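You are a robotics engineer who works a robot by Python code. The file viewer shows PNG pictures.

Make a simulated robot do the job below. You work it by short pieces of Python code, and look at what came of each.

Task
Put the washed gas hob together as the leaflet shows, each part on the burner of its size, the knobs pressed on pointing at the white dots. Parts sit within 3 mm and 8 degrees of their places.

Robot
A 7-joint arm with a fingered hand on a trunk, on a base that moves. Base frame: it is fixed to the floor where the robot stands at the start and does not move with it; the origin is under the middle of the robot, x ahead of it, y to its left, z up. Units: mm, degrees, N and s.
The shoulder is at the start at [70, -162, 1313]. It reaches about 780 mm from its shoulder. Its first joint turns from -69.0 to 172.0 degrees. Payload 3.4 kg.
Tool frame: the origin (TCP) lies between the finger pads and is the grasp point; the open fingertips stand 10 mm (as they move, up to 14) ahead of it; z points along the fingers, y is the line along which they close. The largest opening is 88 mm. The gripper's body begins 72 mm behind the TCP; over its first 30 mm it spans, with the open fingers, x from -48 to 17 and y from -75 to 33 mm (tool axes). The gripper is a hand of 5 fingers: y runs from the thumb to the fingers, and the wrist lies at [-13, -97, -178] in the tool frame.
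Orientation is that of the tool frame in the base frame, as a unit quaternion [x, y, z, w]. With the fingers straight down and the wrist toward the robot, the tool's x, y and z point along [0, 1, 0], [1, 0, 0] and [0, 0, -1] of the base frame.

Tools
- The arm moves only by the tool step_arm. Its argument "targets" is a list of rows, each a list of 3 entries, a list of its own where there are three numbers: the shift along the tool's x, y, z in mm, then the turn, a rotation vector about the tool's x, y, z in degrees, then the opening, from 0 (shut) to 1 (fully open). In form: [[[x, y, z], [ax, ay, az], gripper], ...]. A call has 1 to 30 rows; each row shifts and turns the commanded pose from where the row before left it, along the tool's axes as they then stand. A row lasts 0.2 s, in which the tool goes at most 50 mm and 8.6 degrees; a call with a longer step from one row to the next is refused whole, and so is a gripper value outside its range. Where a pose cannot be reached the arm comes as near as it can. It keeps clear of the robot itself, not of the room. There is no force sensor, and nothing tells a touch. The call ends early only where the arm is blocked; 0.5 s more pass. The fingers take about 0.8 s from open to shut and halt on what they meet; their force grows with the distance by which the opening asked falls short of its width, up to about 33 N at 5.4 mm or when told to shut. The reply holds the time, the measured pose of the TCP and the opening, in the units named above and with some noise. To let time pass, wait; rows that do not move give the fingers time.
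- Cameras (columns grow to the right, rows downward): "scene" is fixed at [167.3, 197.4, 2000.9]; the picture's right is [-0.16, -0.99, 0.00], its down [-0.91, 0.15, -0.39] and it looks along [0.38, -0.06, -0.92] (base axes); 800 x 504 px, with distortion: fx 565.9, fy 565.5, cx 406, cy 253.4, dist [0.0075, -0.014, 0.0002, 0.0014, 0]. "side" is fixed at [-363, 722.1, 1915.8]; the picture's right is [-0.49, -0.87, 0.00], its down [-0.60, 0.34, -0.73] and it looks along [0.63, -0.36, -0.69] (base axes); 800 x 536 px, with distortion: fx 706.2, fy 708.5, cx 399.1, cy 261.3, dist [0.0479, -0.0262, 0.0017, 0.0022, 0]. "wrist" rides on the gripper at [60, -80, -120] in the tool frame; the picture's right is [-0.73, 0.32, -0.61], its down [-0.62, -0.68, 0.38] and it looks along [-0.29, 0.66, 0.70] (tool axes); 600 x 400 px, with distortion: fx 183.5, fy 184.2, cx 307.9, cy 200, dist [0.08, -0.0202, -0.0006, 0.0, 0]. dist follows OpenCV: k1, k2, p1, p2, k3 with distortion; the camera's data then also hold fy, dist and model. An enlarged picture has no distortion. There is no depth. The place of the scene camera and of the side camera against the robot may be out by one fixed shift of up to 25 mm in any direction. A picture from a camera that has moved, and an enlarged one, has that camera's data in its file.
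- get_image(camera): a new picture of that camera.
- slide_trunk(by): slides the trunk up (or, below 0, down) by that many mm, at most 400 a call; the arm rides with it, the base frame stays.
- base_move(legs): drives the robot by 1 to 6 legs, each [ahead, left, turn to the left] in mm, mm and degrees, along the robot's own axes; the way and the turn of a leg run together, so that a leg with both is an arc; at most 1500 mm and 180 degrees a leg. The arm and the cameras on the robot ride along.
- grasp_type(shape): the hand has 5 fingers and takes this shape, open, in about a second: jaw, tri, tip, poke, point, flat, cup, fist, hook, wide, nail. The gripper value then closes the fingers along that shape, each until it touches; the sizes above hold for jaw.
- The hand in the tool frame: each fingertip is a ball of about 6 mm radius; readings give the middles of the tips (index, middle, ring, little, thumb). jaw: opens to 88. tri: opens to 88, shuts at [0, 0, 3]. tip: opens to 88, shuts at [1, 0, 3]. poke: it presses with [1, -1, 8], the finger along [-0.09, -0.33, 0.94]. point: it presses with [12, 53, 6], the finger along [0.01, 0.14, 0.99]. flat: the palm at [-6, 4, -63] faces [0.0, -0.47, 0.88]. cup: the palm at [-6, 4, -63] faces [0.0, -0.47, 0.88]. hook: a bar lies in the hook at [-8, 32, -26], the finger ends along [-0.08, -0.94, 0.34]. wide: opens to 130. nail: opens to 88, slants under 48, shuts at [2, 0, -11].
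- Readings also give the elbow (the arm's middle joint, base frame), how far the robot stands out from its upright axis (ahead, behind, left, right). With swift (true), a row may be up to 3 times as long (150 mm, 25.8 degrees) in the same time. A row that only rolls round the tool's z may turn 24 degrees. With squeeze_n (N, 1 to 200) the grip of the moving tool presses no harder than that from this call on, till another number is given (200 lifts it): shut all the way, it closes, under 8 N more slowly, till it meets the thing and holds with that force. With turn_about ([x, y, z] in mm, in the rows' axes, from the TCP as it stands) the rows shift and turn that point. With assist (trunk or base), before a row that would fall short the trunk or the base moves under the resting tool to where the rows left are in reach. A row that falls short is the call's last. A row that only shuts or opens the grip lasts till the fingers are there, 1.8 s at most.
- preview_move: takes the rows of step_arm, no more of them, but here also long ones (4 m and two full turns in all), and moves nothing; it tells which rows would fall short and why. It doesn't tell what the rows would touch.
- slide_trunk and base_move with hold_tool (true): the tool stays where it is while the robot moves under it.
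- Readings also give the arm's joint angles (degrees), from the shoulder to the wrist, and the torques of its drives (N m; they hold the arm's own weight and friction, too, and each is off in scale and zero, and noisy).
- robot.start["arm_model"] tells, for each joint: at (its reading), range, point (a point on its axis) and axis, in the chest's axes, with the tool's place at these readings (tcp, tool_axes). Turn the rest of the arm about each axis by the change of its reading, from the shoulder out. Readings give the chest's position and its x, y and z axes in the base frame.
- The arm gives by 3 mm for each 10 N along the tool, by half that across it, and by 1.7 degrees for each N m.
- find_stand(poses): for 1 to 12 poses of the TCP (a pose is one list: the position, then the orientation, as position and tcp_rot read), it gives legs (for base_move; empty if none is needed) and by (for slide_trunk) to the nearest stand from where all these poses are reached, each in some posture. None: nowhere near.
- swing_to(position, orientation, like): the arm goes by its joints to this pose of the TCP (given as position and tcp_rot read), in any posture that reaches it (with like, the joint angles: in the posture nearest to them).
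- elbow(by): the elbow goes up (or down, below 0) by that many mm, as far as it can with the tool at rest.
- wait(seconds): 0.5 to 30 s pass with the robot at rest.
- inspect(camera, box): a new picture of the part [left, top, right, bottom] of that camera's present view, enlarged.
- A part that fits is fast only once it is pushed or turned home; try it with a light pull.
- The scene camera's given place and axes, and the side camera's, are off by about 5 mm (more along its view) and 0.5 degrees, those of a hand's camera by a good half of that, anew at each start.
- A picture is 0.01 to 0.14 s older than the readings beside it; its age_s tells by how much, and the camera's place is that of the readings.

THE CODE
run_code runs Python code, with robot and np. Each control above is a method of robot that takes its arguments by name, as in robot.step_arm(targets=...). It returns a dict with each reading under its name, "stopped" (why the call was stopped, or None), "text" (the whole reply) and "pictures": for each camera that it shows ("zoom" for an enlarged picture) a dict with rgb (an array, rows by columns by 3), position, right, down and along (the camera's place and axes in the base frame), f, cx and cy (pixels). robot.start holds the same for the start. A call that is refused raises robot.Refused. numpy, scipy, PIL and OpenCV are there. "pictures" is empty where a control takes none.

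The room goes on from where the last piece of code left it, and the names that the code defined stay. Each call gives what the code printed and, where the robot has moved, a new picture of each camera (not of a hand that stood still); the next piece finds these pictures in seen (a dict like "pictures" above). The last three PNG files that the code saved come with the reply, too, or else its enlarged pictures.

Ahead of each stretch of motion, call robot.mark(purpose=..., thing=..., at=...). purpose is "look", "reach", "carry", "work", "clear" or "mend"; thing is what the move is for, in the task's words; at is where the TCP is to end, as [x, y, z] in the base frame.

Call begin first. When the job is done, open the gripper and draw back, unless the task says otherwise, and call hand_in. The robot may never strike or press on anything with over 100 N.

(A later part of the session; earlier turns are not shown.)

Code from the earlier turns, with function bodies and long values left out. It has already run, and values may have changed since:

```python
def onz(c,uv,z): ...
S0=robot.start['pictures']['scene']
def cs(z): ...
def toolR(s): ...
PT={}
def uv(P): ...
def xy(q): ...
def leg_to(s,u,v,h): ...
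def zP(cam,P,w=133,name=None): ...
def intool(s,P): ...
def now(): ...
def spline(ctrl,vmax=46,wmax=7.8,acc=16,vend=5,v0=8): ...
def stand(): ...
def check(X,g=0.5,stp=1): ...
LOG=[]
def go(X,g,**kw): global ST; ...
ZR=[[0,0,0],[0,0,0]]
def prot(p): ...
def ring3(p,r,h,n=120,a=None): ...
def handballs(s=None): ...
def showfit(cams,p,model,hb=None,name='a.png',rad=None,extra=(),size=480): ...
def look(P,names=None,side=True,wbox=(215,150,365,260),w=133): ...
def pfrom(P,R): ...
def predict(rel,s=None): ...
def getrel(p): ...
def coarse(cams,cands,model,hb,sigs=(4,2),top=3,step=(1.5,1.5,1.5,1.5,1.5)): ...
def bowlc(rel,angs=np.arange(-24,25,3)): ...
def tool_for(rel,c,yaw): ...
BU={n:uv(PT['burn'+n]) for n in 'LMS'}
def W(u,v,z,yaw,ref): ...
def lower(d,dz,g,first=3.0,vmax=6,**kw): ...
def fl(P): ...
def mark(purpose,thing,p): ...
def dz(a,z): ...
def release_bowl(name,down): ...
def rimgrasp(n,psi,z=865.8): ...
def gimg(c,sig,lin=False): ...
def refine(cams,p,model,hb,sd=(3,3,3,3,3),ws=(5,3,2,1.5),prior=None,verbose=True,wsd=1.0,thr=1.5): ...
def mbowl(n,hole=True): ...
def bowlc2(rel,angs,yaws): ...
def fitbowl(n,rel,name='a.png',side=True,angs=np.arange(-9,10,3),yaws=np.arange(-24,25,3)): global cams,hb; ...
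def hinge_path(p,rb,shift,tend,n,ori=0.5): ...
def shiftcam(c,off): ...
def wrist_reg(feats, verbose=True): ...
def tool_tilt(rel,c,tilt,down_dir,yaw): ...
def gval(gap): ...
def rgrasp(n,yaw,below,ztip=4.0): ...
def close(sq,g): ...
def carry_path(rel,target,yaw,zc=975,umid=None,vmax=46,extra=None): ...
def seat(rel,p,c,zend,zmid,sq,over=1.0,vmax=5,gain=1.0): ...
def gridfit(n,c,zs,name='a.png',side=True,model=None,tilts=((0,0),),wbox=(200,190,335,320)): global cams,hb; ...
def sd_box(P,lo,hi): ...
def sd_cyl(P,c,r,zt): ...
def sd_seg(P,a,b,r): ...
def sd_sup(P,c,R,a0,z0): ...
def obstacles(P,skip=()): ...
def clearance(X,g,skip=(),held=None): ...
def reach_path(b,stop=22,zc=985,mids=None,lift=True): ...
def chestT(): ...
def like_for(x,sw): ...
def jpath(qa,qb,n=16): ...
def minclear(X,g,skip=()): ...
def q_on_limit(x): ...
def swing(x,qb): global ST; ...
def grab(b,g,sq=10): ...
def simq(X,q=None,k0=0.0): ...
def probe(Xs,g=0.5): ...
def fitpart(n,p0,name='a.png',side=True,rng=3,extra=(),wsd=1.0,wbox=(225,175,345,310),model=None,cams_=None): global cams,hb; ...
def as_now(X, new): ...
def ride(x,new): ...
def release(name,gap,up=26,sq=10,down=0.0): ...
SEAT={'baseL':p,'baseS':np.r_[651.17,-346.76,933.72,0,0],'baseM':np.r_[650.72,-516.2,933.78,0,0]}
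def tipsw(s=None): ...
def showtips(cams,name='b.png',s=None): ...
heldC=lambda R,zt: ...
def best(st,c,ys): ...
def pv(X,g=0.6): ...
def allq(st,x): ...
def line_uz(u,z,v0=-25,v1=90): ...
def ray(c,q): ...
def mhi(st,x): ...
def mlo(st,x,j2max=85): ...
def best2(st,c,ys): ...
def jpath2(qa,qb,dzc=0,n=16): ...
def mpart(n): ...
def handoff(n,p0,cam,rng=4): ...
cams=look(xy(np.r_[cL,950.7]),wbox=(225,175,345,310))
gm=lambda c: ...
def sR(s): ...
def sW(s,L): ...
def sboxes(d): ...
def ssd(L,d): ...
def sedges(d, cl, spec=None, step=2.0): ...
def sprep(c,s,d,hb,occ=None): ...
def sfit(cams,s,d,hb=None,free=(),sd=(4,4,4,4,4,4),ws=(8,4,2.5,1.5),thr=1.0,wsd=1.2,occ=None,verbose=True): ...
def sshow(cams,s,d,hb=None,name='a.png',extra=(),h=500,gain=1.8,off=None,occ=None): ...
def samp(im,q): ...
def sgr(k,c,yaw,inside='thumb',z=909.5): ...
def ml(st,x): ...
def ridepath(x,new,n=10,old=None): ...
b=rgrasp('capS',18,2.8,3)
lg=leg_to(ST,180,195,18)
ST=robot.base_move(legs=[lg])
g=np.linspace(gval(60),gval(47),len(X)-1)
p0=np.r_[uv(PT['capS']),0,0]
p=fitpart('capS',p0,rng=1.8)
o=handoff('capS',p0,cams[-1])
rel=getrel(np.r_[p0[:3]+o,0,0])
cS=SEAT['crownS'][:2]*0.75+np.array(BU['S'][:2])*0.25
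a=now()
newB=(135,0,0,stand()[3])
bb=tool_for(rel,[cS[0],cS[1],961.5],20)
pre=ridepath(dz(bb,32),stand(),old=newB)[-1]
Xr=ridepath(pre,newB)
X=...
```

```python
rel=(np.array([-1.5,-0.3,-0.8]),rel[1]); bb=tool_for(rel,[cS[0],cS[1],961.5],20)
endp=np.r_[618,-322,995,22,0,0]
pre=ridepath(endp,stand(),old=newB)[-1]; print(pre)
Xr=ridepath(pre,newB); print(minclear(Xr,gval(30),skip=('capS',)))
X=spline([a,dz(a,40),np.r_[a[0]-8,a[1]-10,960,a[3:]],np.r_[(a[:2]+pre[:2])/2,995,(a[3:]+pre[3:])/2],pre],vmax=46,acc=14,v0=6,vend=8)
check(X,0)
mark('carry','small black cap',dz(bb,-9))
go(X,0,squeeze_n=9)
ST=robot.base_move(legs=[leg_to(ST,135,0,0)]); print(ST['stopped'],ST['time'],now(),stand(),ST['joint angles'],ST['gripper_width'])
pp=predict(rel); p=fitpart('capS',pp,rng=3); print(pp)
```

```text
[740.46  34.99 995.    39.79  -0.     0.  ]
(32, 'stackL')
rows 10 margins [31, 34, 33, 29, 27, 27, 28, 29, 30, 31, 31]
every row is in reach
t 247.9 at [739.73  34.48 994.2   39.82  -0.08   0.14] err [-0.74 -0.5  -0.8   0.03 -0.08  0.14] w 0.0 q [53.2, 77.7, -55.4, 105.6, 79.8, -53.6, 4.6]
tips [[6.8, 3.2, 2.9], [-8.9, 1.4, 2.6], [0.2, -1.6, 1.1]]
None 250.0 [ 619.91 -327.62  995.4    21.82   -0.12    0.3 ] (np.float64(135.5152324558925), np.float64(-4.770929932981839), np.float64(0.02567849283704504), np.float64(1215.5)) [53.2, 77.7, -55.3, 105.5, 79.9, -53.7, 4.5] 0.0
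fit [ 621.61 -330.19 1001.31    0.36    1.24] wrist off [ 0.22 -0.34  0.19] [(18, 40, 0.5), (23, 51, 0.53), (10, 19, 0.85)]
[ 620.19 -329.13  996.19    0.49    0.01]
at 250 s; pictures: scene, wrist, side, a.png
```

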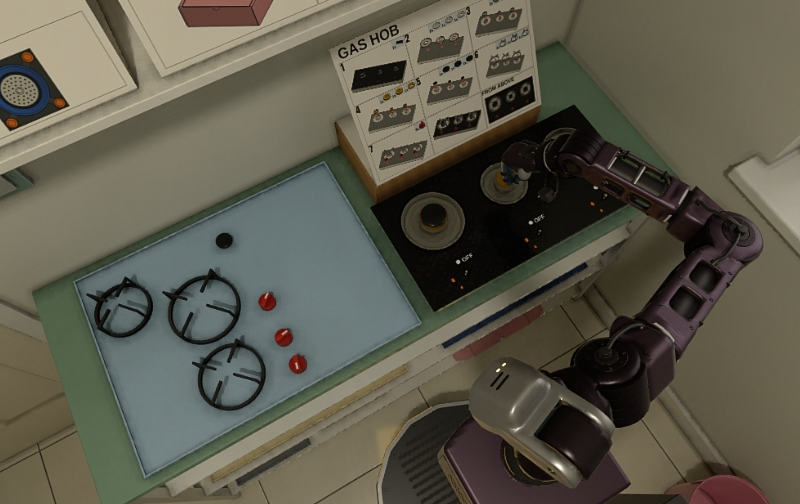

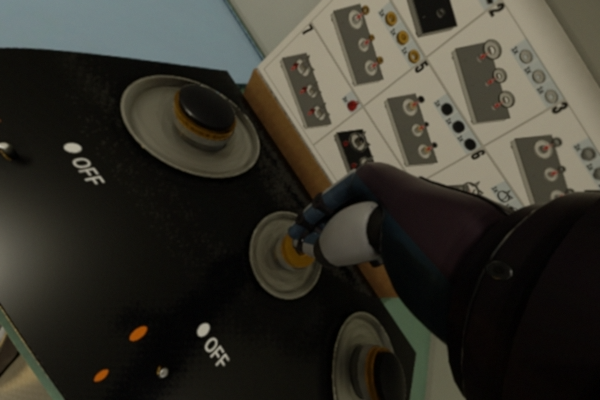

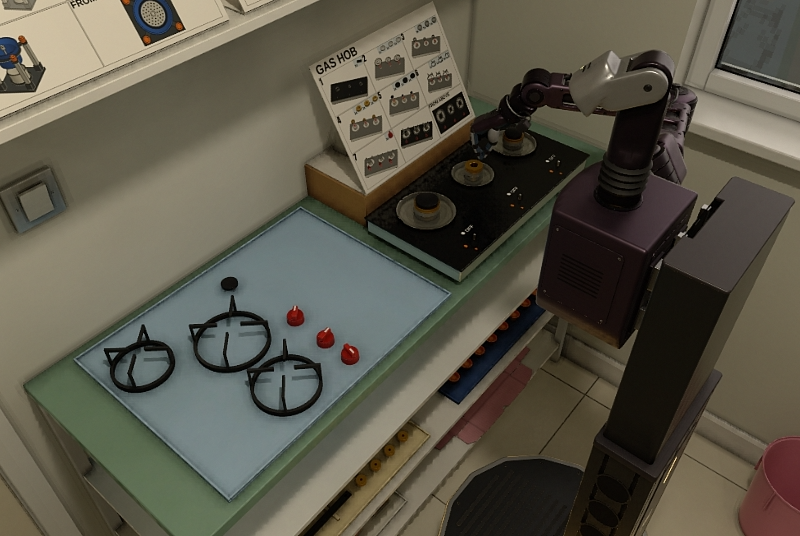

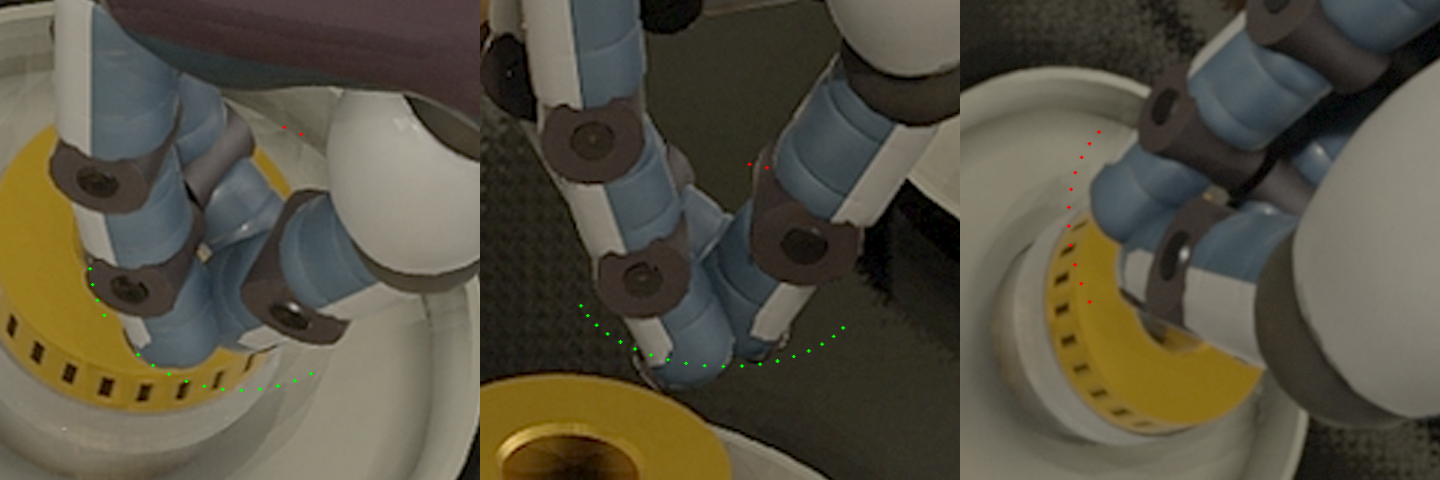

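```python
q=np.array([224,241.]); P0=onz(cs(S0),q,868)[0]; print(uv(P0))
cc=[zP('scene',P0,60),zP('side',P0,60)]
pc=refine(cc,np.r_[uv(P0),0,0],mpart('capS'),None,ws=(14,8,4,2,1.5),thr=1.0)
showfit(cc,pc,mpart('capS'),None,name='a.png',size=700)
print(LOG[-1][:1500])
```

```text
[857.59 238.47 868.  ]
fit [860.36 238.34 868.65   0.02   2.21] wrist off [0. 0. 0.] [(96, 113, 0.33), (102, 112, 0.27)]
time: 247.9
position: [680.1, 293.0, 994.2]
tcp_rot: [0.255, 0.967, 0.001, -0.001]
gripper_width: 0.0
shape: tri
fingertips: [[6.8, 3.2, 2.9], [-8.9, 1.4, 2.6], [-20.3, -6.4, -49.8], [-29.9, -7.3, -54.8], [0.2, -1.6, 1.1]]
joint angles: [53.2, 77.7, -55.4, 105.6, 79.8, -53.6, 4.6]
joint torques: [7.74, 6.71, 5.67, -0.02, 0.02, 0.39, 0.03]
elbow: [502.6, -18.4, 1175.2]
joints allow a turn about the tool's z of: [50.0, -60.0]
trunk travel left (down, up): [-703.0, 237.0]
robot x, y, heading: [99.8, 246.6, 38.5]
stands out: [525.0, 261.0, 261.0, 527.0]
chest position: [102.5, 246.0, 1215.6]
chest axes: [[0.7834, 0.6215, -0.0005], [-0.6215, 0.7834, 0.0023], [0.0018, -0.0015, 1.0]]
at 250 s; pictures: a.png
```

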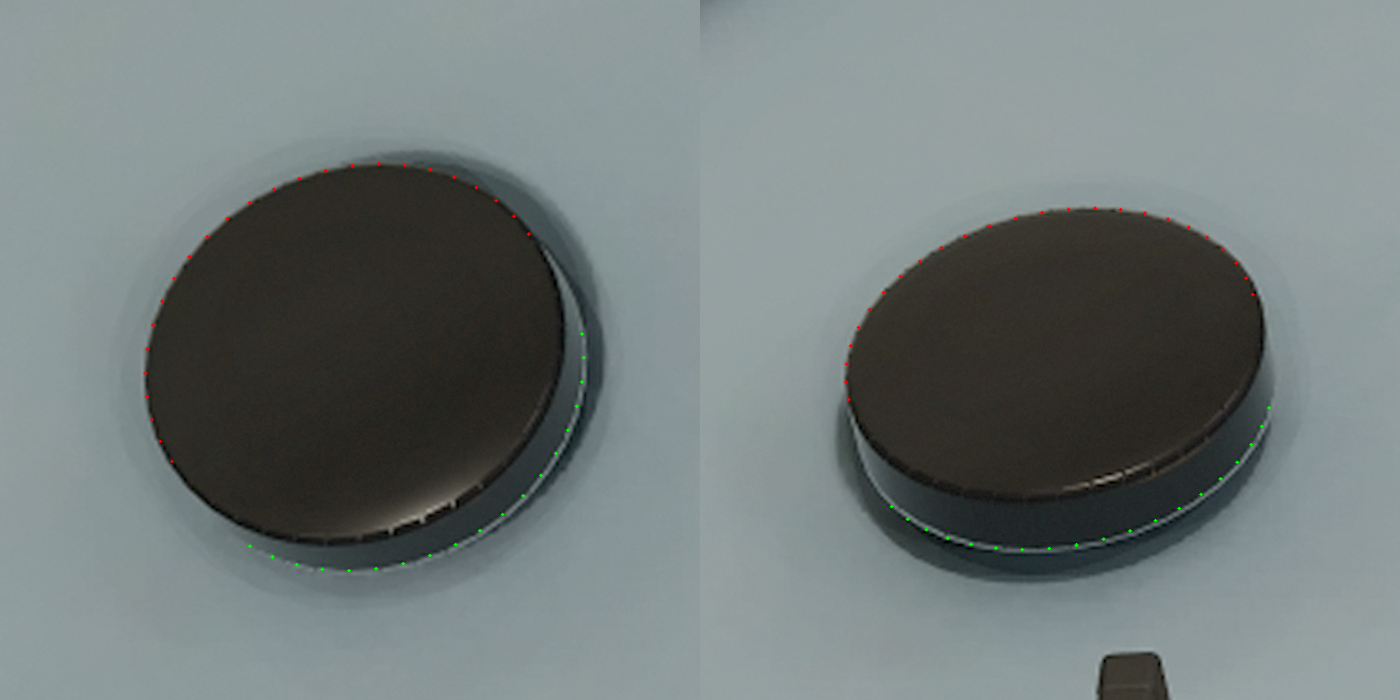

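```python
PT['capS']=xy([860.5,238.3,868.2]); p0=np.r_[uv(PT['capS']),0,0]
b=np.r_[p0[:2],868.0,20,0,0]
mark('mend','small black cap',b)
new=(180,175,18,stand()[3]); Xr=ridepath(now(),new); print(minclear(Xr,0),mlo(new,b))
ST=robot.base_move(legs=[leg_to(ST,*new[:3])]); print(ST['stopped'],ST['time'],now(),stand())
a=now()
X=spline([a,np.r_[a[0]*0.6+b[0]*0.4,a[1]*0.5+b[1]*0.5,990,(a[3:]+b[3:])/2],np.r_[b[0]-6,b[1]-6,940,b[3:]],dz(b,34),dz(b,15)],vend=4)
g=np.minimum(np.linspace(0.12,1.0,len(X)-1),gval(47)); check(X,g); clearance(X,g,skip=('capS',))
go(X,g)
cams=look(xy(p0[:3]),wbox=(225,175,345,310)); hb=handballs(); o=handoff('capS',p0,cams[-1]); print(o, intool(ST,xy(p0[:3]+o)))
showfit([cams[0],cams[1],shiftcam(cams[2],o)],p0,mpart('capS'),hb,name='a.png',extra=[ring3(p0,17.4,0)])
```

```text
(32, 'stackL') (36, [71, 27, -90, 57, 55, -44, 43])
None 251.9 [742.33  14.16 996.5   39.71   0.11  -0.03] (np.float64(184.21356573331192), np.float64(172.7575532352168), np.float64(17.84520450457792), np.float64(1216.1))
rows 10 margins [31, 30, 30, 29, 27, 27, 27, 29, 31, 34, 35]
every row is in reach
clear []
t 254.4 at [862.06 239.84 880.4   20.08   0.25   0.26] err [ 1.56  1.54 -2.6   0.08  0.25  0.26] w 44.2 q [60.3, 24.8, -62.1, 60.2, 40.7, -55.9, 33.2]
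tips [[7.3, 29.0, 4.5], [-7.7, 27.8, 4.1], [0.3, -30.4, 3.1]]
[0. 0. 0.] [-0.97 -1.94 12.2 ]
at 254 s; pictures: scene, wrist, side, a.png
```

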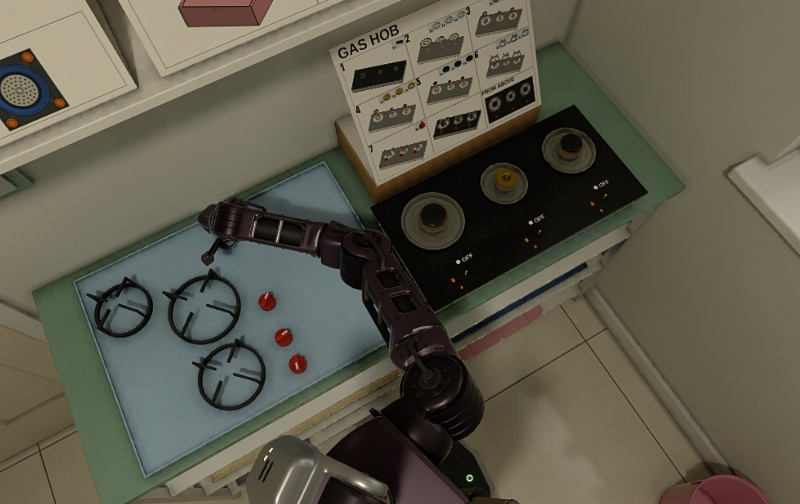

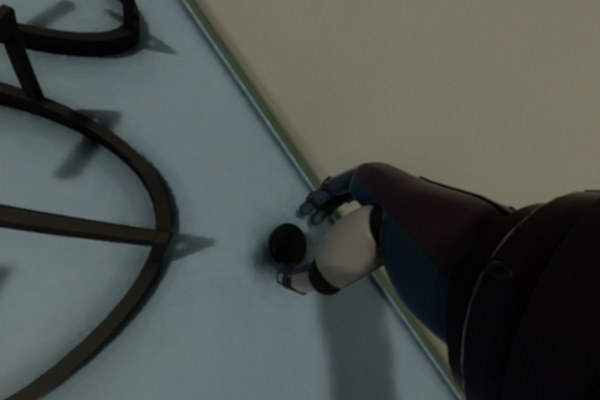

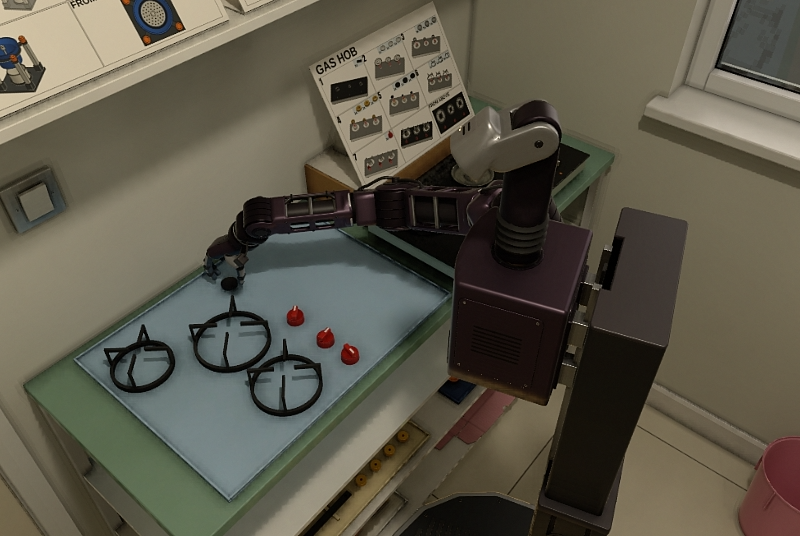

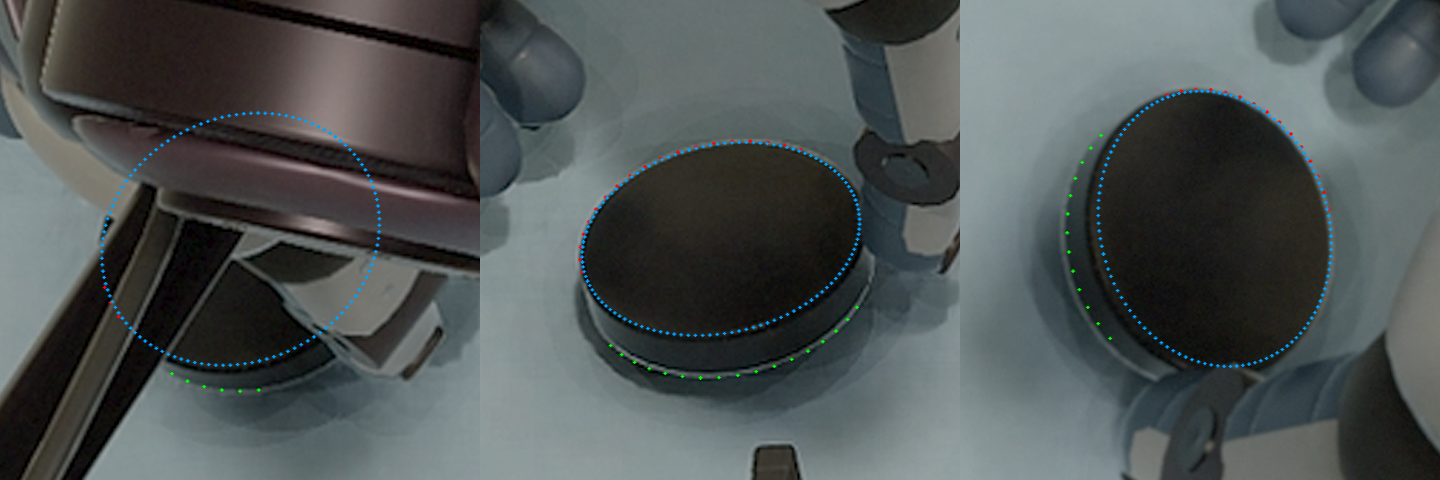

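```python
g=gval(47)
ST=robot.step_arm(targets=[[[-0.6,-1.0,4.5],[0,0,0],g],[[-0.3,-0.5,5.0],[0,0,0],g],[[0,0,2.6],[0,0,0],g]]); print(now(),ST['fingertips'],ST['joint torques'])
cams=look(xy(p0[:3]),wbox=(225,175,345,310)); hb=handballs(); o=handoff('capS',p0,cams[-1]); print(o, intool(ST,xy(p0[:3]+o)))
showfit([cams[0],cams[1],shiftcam(cams[2],o)],p0,mpart('capS'),hb,name='a.png',extra=[ring3(p0,17.4,0)])
```

```text
[859.13 238.6  869.8   20.18   0.1    0.21] [[7.3, 29.0, 4.5], [-7.7, 27.8, 4.1], [-20.5, -4.6, -46.1], [-31.0, -7.4, -52.4], [0.3, -30.4, 3.1]] [13.33, 1.53, 3.83, 1.37, -0.14, 0.51, 0.02]
[-0.5 -0.5  0.5] [-1.05  0.54  1.1 ]
at 255 s; pictures: scene, wrist, side, a.png
```

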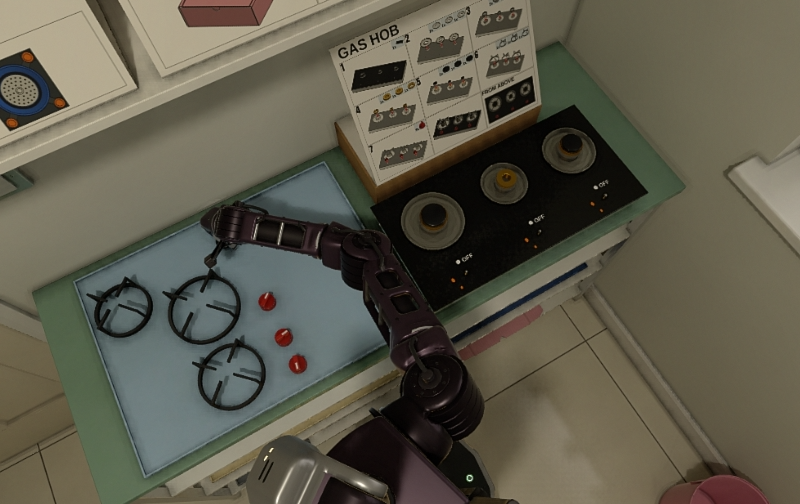

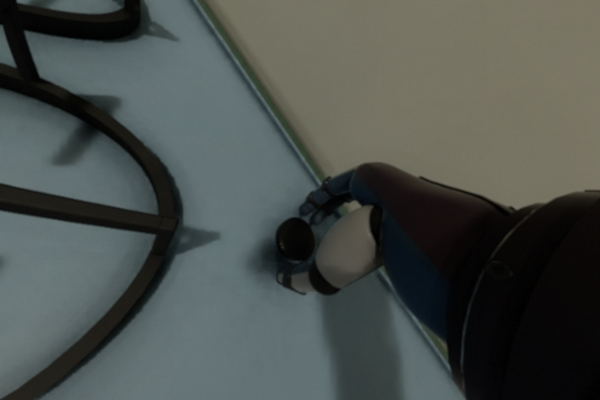

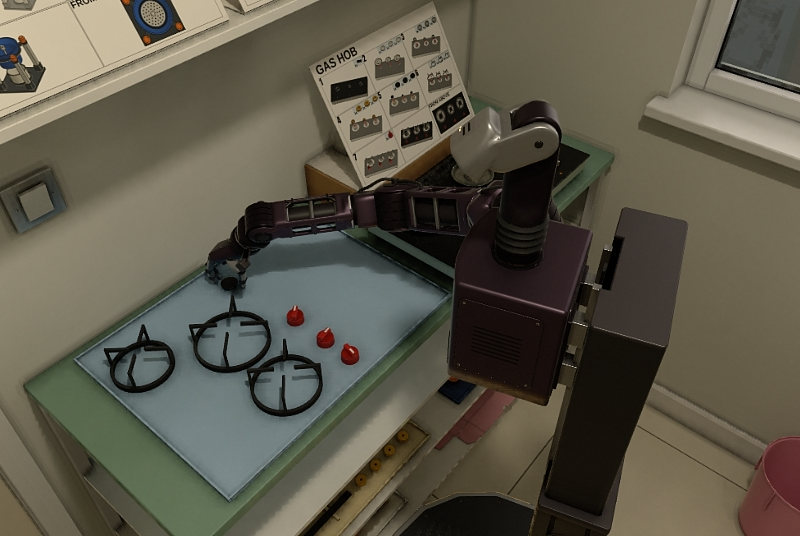

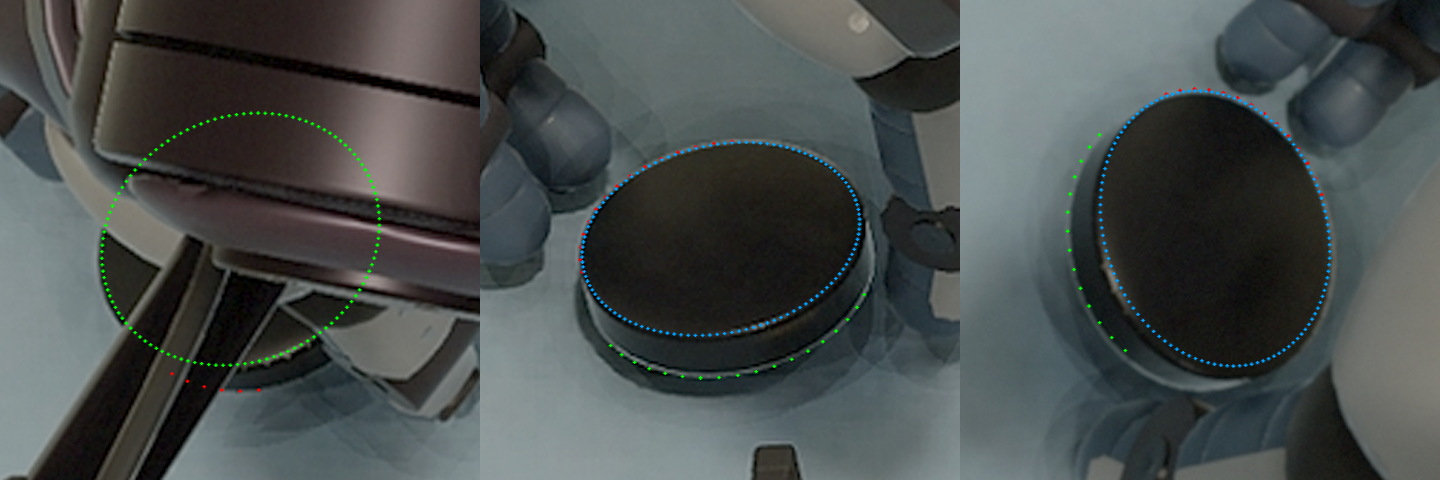

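```python
ST=robot.step_arm(targets=[[[-0.7,0.6,1.4],[0,0,0],g],ZR+[0.0]],squeeze_n=10); T=np.array(ST['fingertips'])[[0,1,4]]; print(now(),T,ST['gripper_width'],ST['joint torques'])
def circ3(T):
    A=2*(T[1:,:2]-T[0,:2]); bq=(T[1:,:2]**2).sum(1)-(T[0,:2]**2).sum(); c=np.linalg.solve(A,bq); return c,np.linalg.norm(T[0,:2]-c)
print(circ3(T))
cams=look(xy(p0[:3]),wbox=(225,175,345,310)); hb=handballs()
showfit(cams,p0,mpart('capS'),None,name='a.png',extra=[ring3(p0,17.4,0)],size=600)
```

```text
[860.73 237.46 868.9   20.08   0.1    0.21] [[  8.6  21.1   3.8]
 [ -7.7  17.8   3.5]
 [  0.3 -21.5   2.2]] 27.4 [13.61, 1.73, 3.86, 2.04, -0.29, 0.36, 0.06]
(array([ 4.43, -0.2 ]), np.float64(21.70053072168996))
at 257 s; pictures: scene, wrist, side, a.png
```

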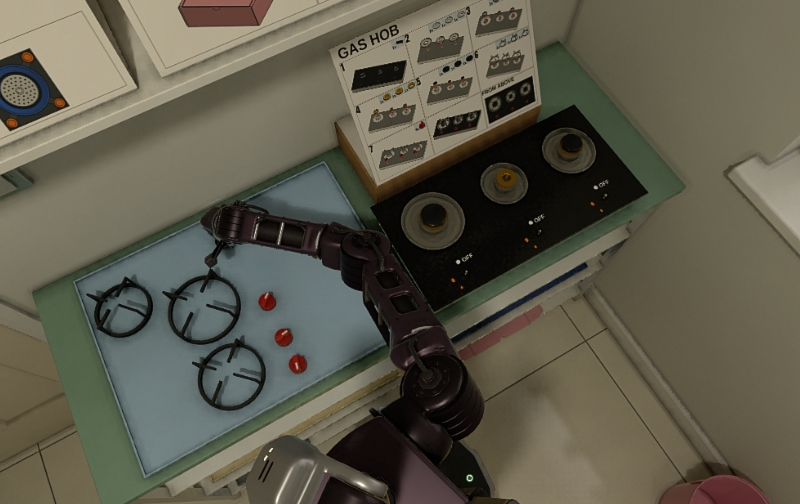

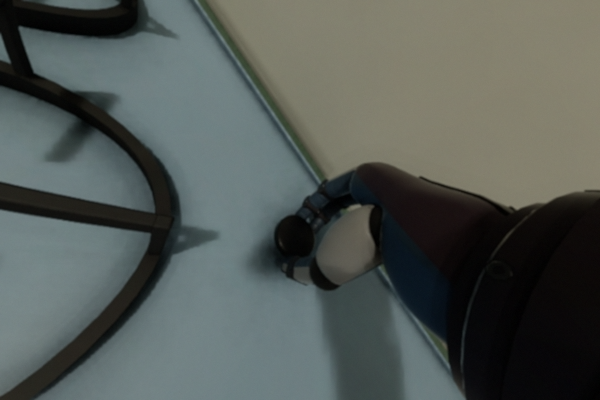

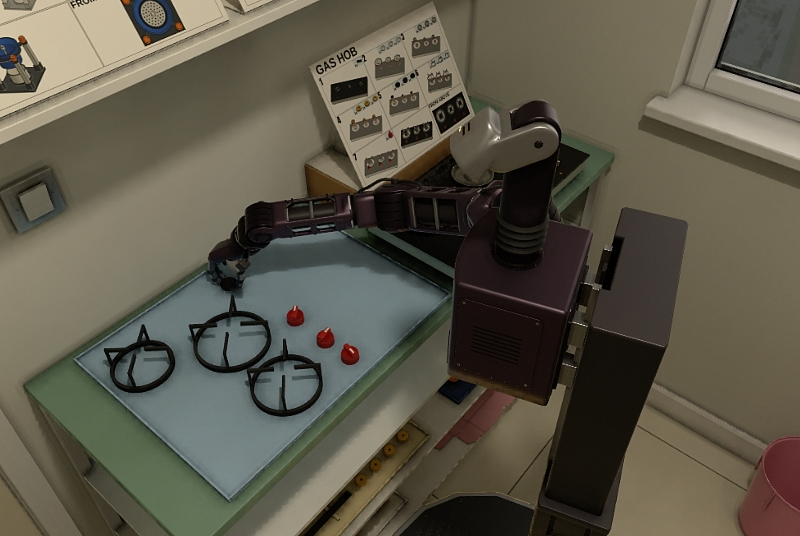

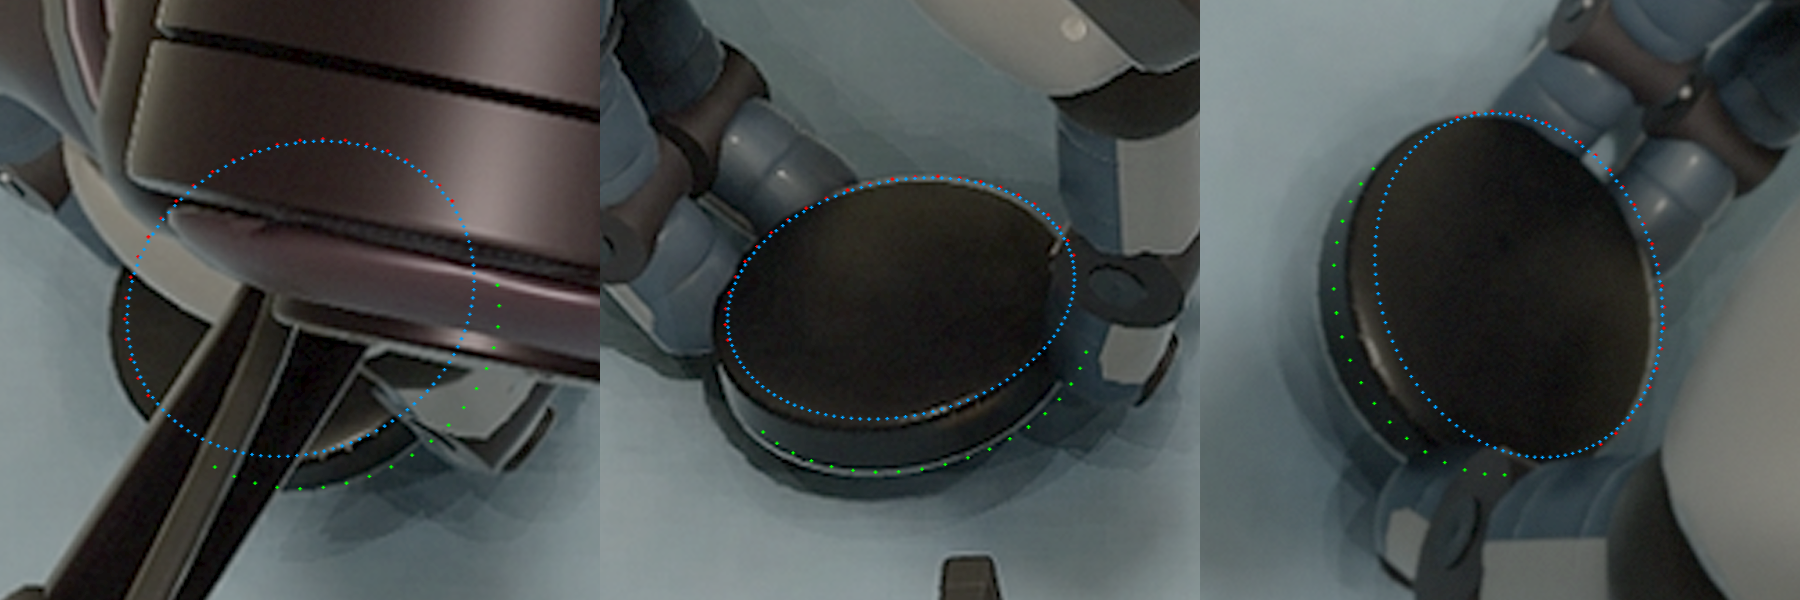

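```python
a=now(); mark('carry','small black cap',dz(bb,-9))
go(np.array([a,dz(a,4),dz(a,12),dz(a,20),dz(a,25)]),0,squeeze_n=10)
rel=(np.array([2.,-1.5,0.]),toolR(ST).T@prot(np.zeros(5))); pp=predict(rel)
cams=look(xy(pp[:3]),wbox=(225,175,345,310)); hb=handballs()
p=refine(cams[1:],pp,mpart('capS'),None,ws=(12,6,3,1.5),sd=(3,3,3,8,8),thr=1.0); print(getrel(p)[0])
showfit(cams,p,mpart('capS'),None,name='a.png',extra=[ring3(p,17.4,0)],size=600)
```

```text
t 258.5 at [861.26 236.3  894.8   20.08   0.1    0.21] err [ 0.53 -1.16  0.9   0.    0.    0.  ] w 27.3 q [61.7, 26.3, -63.3, 62.8, 41.9, -57.5, 34.4]
tips [[8.6, 21.1, 3.8], [-7.7, 17.8, 3.5], [0.3, -21.5, 2.2]]
fit [859.36 239.77 895.69   0.66   1.86] wrist off [-1.02 -1.97  0.03] [(104, 112, 0.31), (99, 112, 0.24)]
[ 3.91 -0.6  -0.88]
at 259 s; pictures: scene, wrist, side, a.png
```

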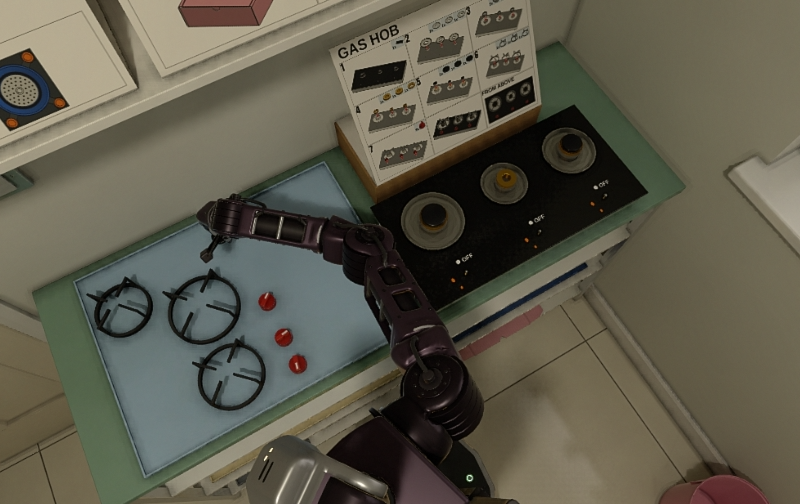

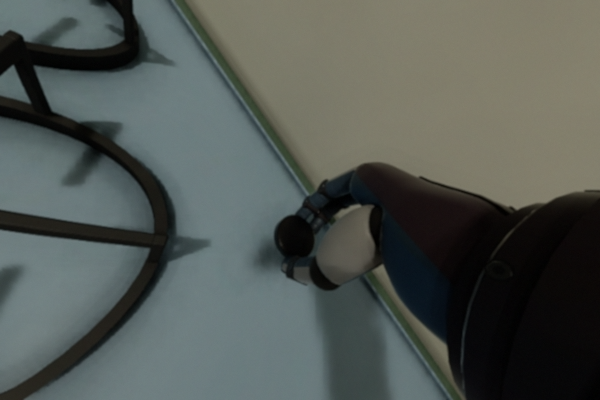

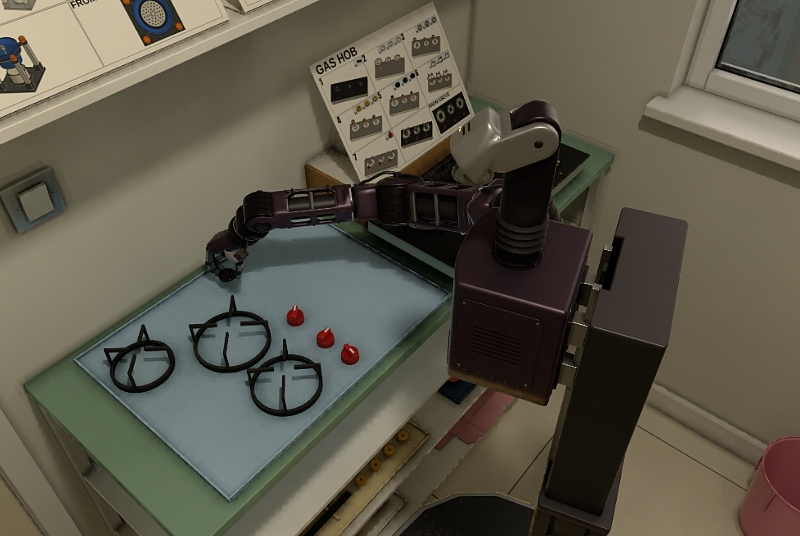

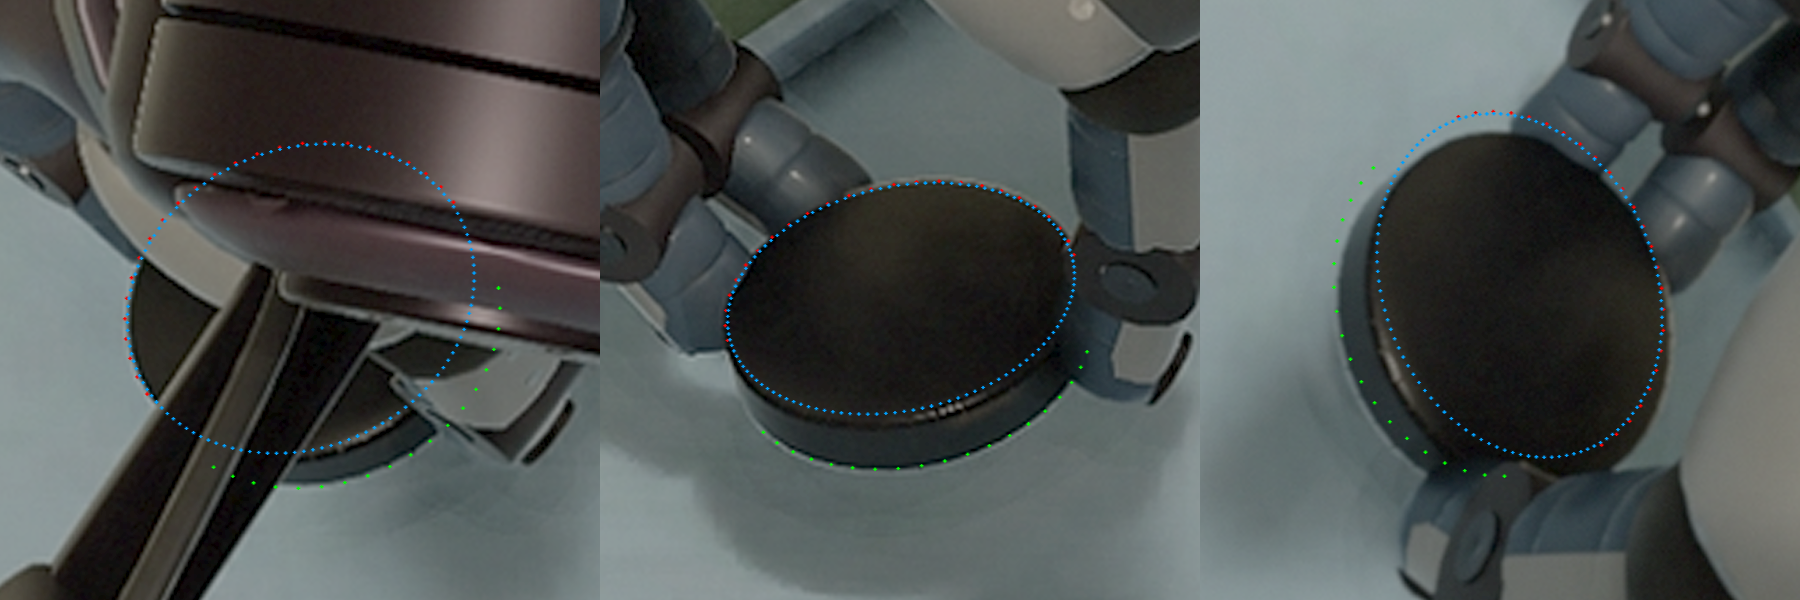

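```python
rel=getrel(np.r_[p[:3]+[-0.5,-1,0],0.3,0.5]); a=now()
pre=ridepath(endp,stand(),old=newB)[-1]; print(pre, minclear(ridepath(pre,newB),gval(30),skip=('capS',)))
X=spline([a,dz(a,25),np.r_[a[0]-12,a[1]-14,965,a[3:]],np.r_[(a[:2]+pre[:2])/2,995,(a[3:]+pre[3:])/2],pre],vmax=40,acc=10,v0=6,vend=8)
go(X,0,squeeze_n=10)
if ST['gripper_width']>22:
    ST=robot.base_move(legs=[leg_to(ST,135,0,0)]); print(ST['stopped'],ST['time'],now(),stand(),ST['joint angles'],ST['gripper_width'],ST['fingertips'])
    pp=predict(rel); p=fitpart('capS',pp,rng=3); print(pp)
```

```text
[742.48  16.06 995.    39.84  -0.     0.  ] (32, 'stackL')
t 262.0 at [740.93  17.25 994.3   39.45  -0.03  -0.11] err [-1.55  1.2  -0.7  -0.38 -0.03 -0.11] w 25.1 q [50.6, 77.3, -53.1, 106.6, 78.0, -53.7, 6.0]
tips [[8.6, 21.1, 3.8], [-7.7, 17.8, 3.5], [0.0, -21.6, 2.9]]
None 263.9 [ 616.3  -326.69  993.5    21.2    -0.1     0.05] (np.float64(136.21894095571463), np.float64(-3.753681513332977), np.float64(-0.4692120491703129), np.float64(1217.5)) [50.6, 77.3, -53.1, 106.5, 78.0, -53.6, 5.9] 24.7 [[8.6, 19.9, 5.1], [-7.7, 17.8, 3.5], [-21.0, -3.6, -55.7], [-30.7, -4.1, -58.7], [0.0, -21.6, 2.9]]
fit [ 613.53 -322.73  993.31   -2.39   -0.02] wrist off [-0.09  0.27 -0.49] [(81, 81, 0.3), (76, 77, 0.27), (54, 63, 0.24)]
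[ 613.85 -324.27  994.38    0.21    0.26]
at 264 s; pictures: scene, wrist, side, a.png
```

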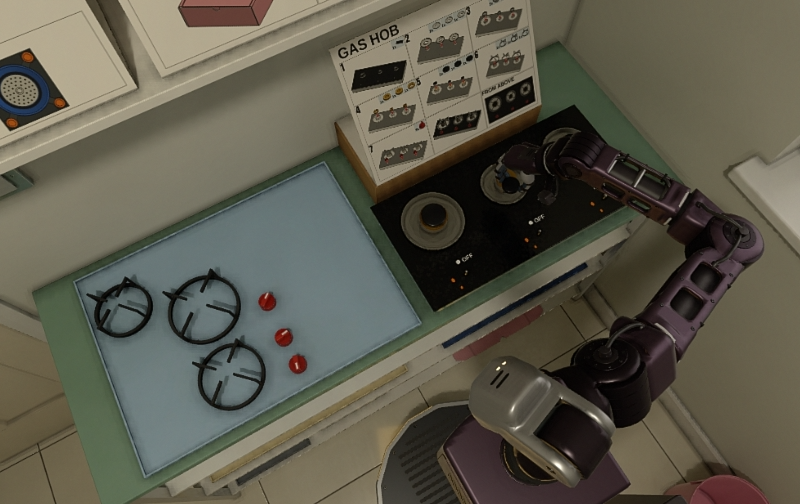

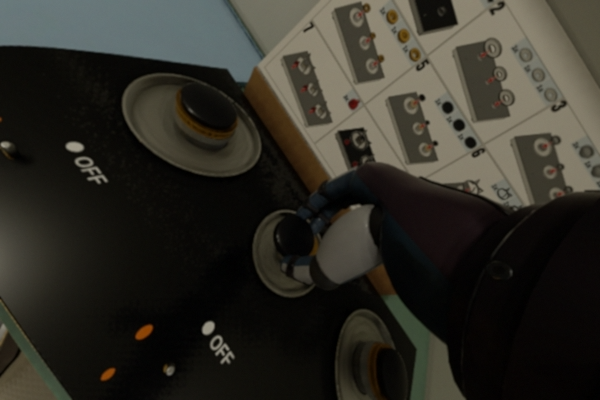

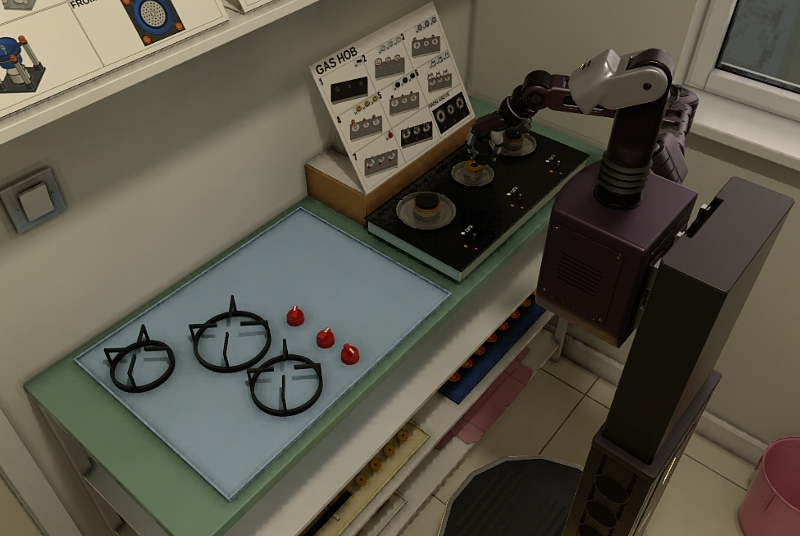

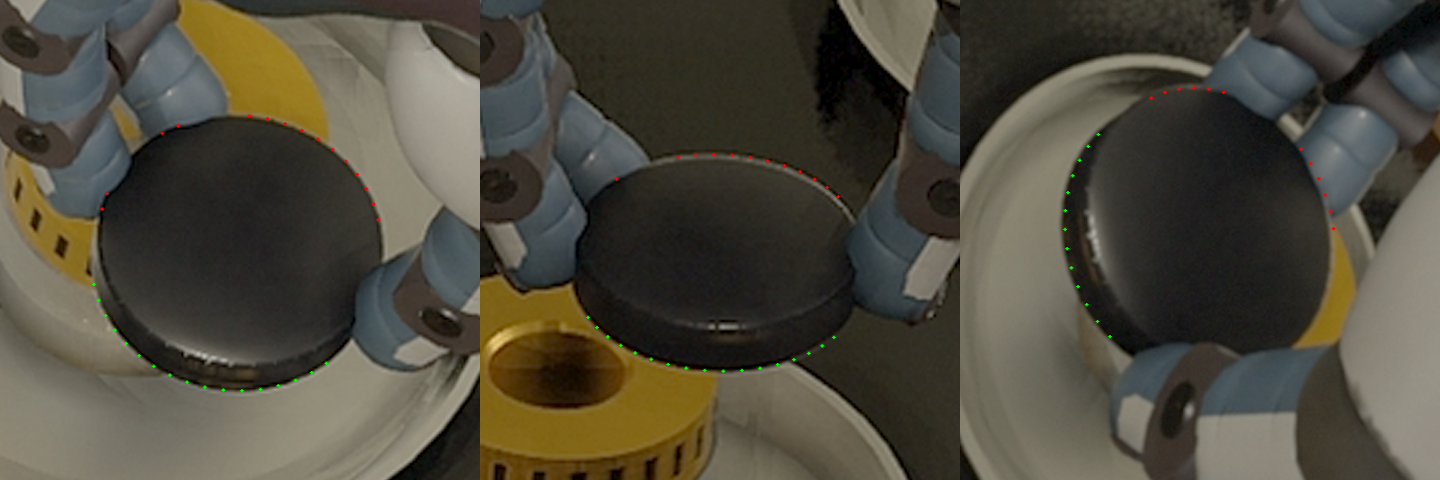

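```python
rel=getrel(np.r_[p[:3],p[3:]*0.8]); print(rel[0]); a=now()
rel=(rel[0]+[0.3,0,0],rel[1])
bb=tool_for(rel,[cS[0],cS[1],959.5],a[3])
X=spline([a,np.r_[a[:2]*0.3+bb[:2]*0.7,a[2]-4,(a[3:]+bb[3:])/2],dz(bb,12),bb],vmax=30,acc=14,v0=10,vend=5); print(len(X))
go(X,0,squeeze_n=10)
pp=predict(rel); p=fitpart('capS',pp,rng=2.4,extra=[ring3(np.r_[SEAT['crownS'][:3],0,0],20.9,0)]); print(pp,cS,getrel(p)[0])
```

```text
[ 4.69 -1.15  0.19]
5
t 265.4 at [ 654.87 -349.13  959.4    21.3    -0.8     1.86] err [ 0.91  1.51 -0.14  0.09 -0.02  0.03] w 24.7 q [49.7, 70.1, -53.1, 90.7, 83.2, -51.1, -6.9]
tips [[8.6, 19.9, 5.1], [-7.7, 17.8, 3.5], [0.0, -21.6, 2.9]]
fit [ 650.87 -345.49  960.21   -0.28   -0.65] wrist off [0.18 0.5  0.26] [(69, 87, 0.21), (79, 79, 0.26), (30, 59, 0.65)]
[ 651.98 -344.89  959.36    0.04   -0.01] [ 651.08 -346.4 ] [ 4.86 -2.4  -0.68]
at 265 s; pictures: scene, wrist, side, a.png
```

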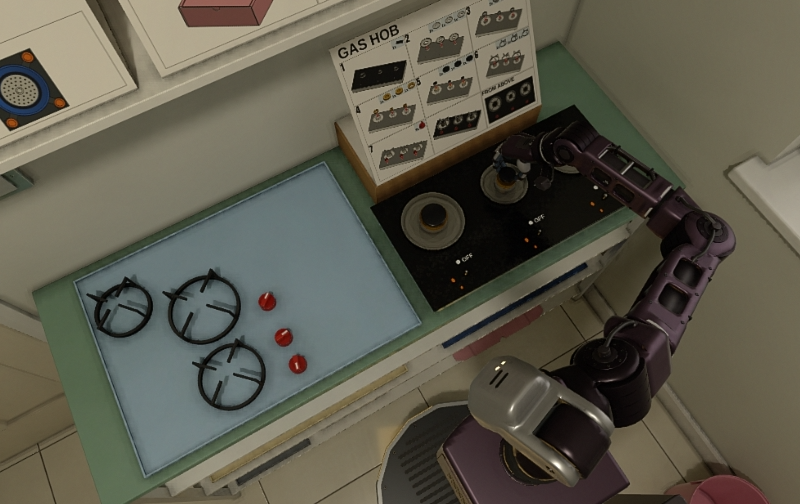

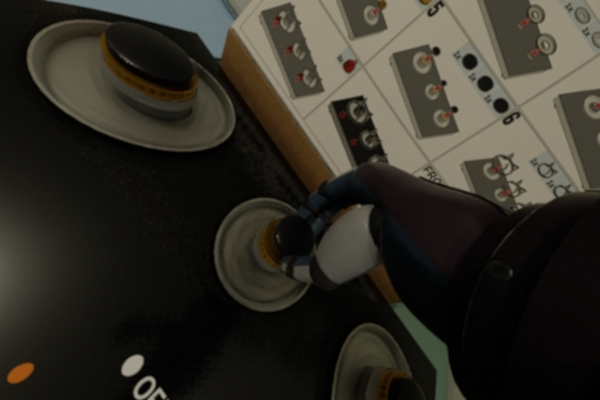

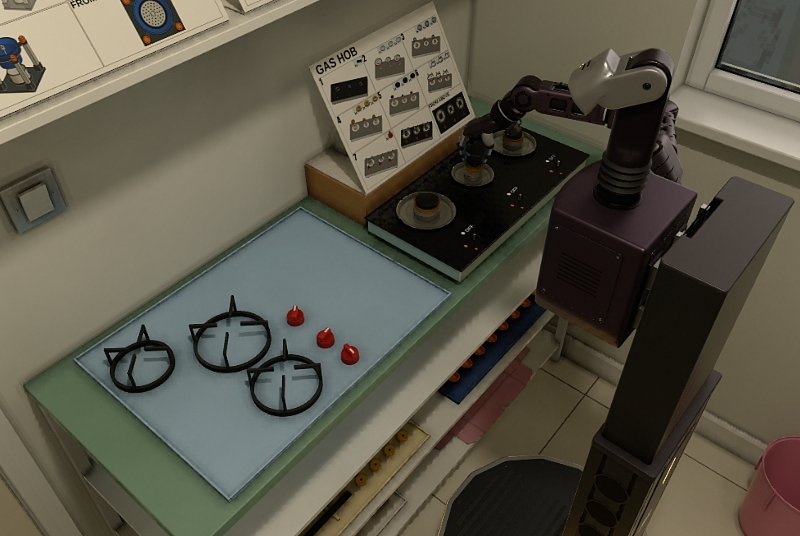

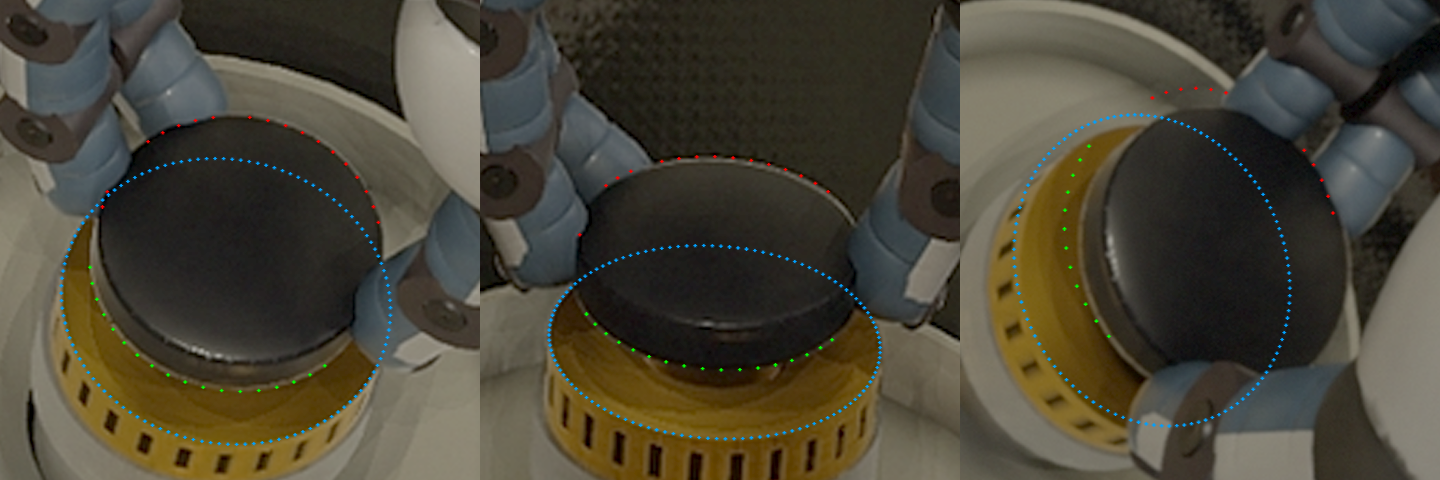

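```python
rel=getrel(np.r_[p[:3],0,0])
seat(rel,p,cS,953.0,957.5,10,over=0.0,vmax=5)
pp=predict(rel); print(pp)
pq=fitpart('capS',pp,rng=2.4,extra=[ring3(np.r_[SEAT['crownS'][:3],0,0],20.9,0)])
```

```text
corr [ 0.21 -0.91 -2.71  0.   -0.    0.  ]
t 266.4 at [ 655.23 -349.58  954.6    21.29   -1.21    1.79] err [ 0.15  0.45  2.41 -0.01 -0.41 -0.07] w 25.3 q [48.9, 70.0, -53.2, 90.4, 83.2, -50.0, -7.3]
tips [[7.4, 19.6, 4.0], [-8.2, 17.3, 3.7], [0.0, -21.6, 2.9]]
[6.37, 6.01, 4.29, 0.28, -0.05, 0.11, -0.02]
[ 651.23 -345.95  955.38    0.08   -0.4 ]
fit [ 651.82 -347.39  954.36    1.71    1.45] wrist off [ 0.29 -0.56  0.03] [(73, 75, 0.75), (68, 76, 0.34), (44, 58, 0.34)]
at 266 s; pictures: scene, wrist, side, a.png
```

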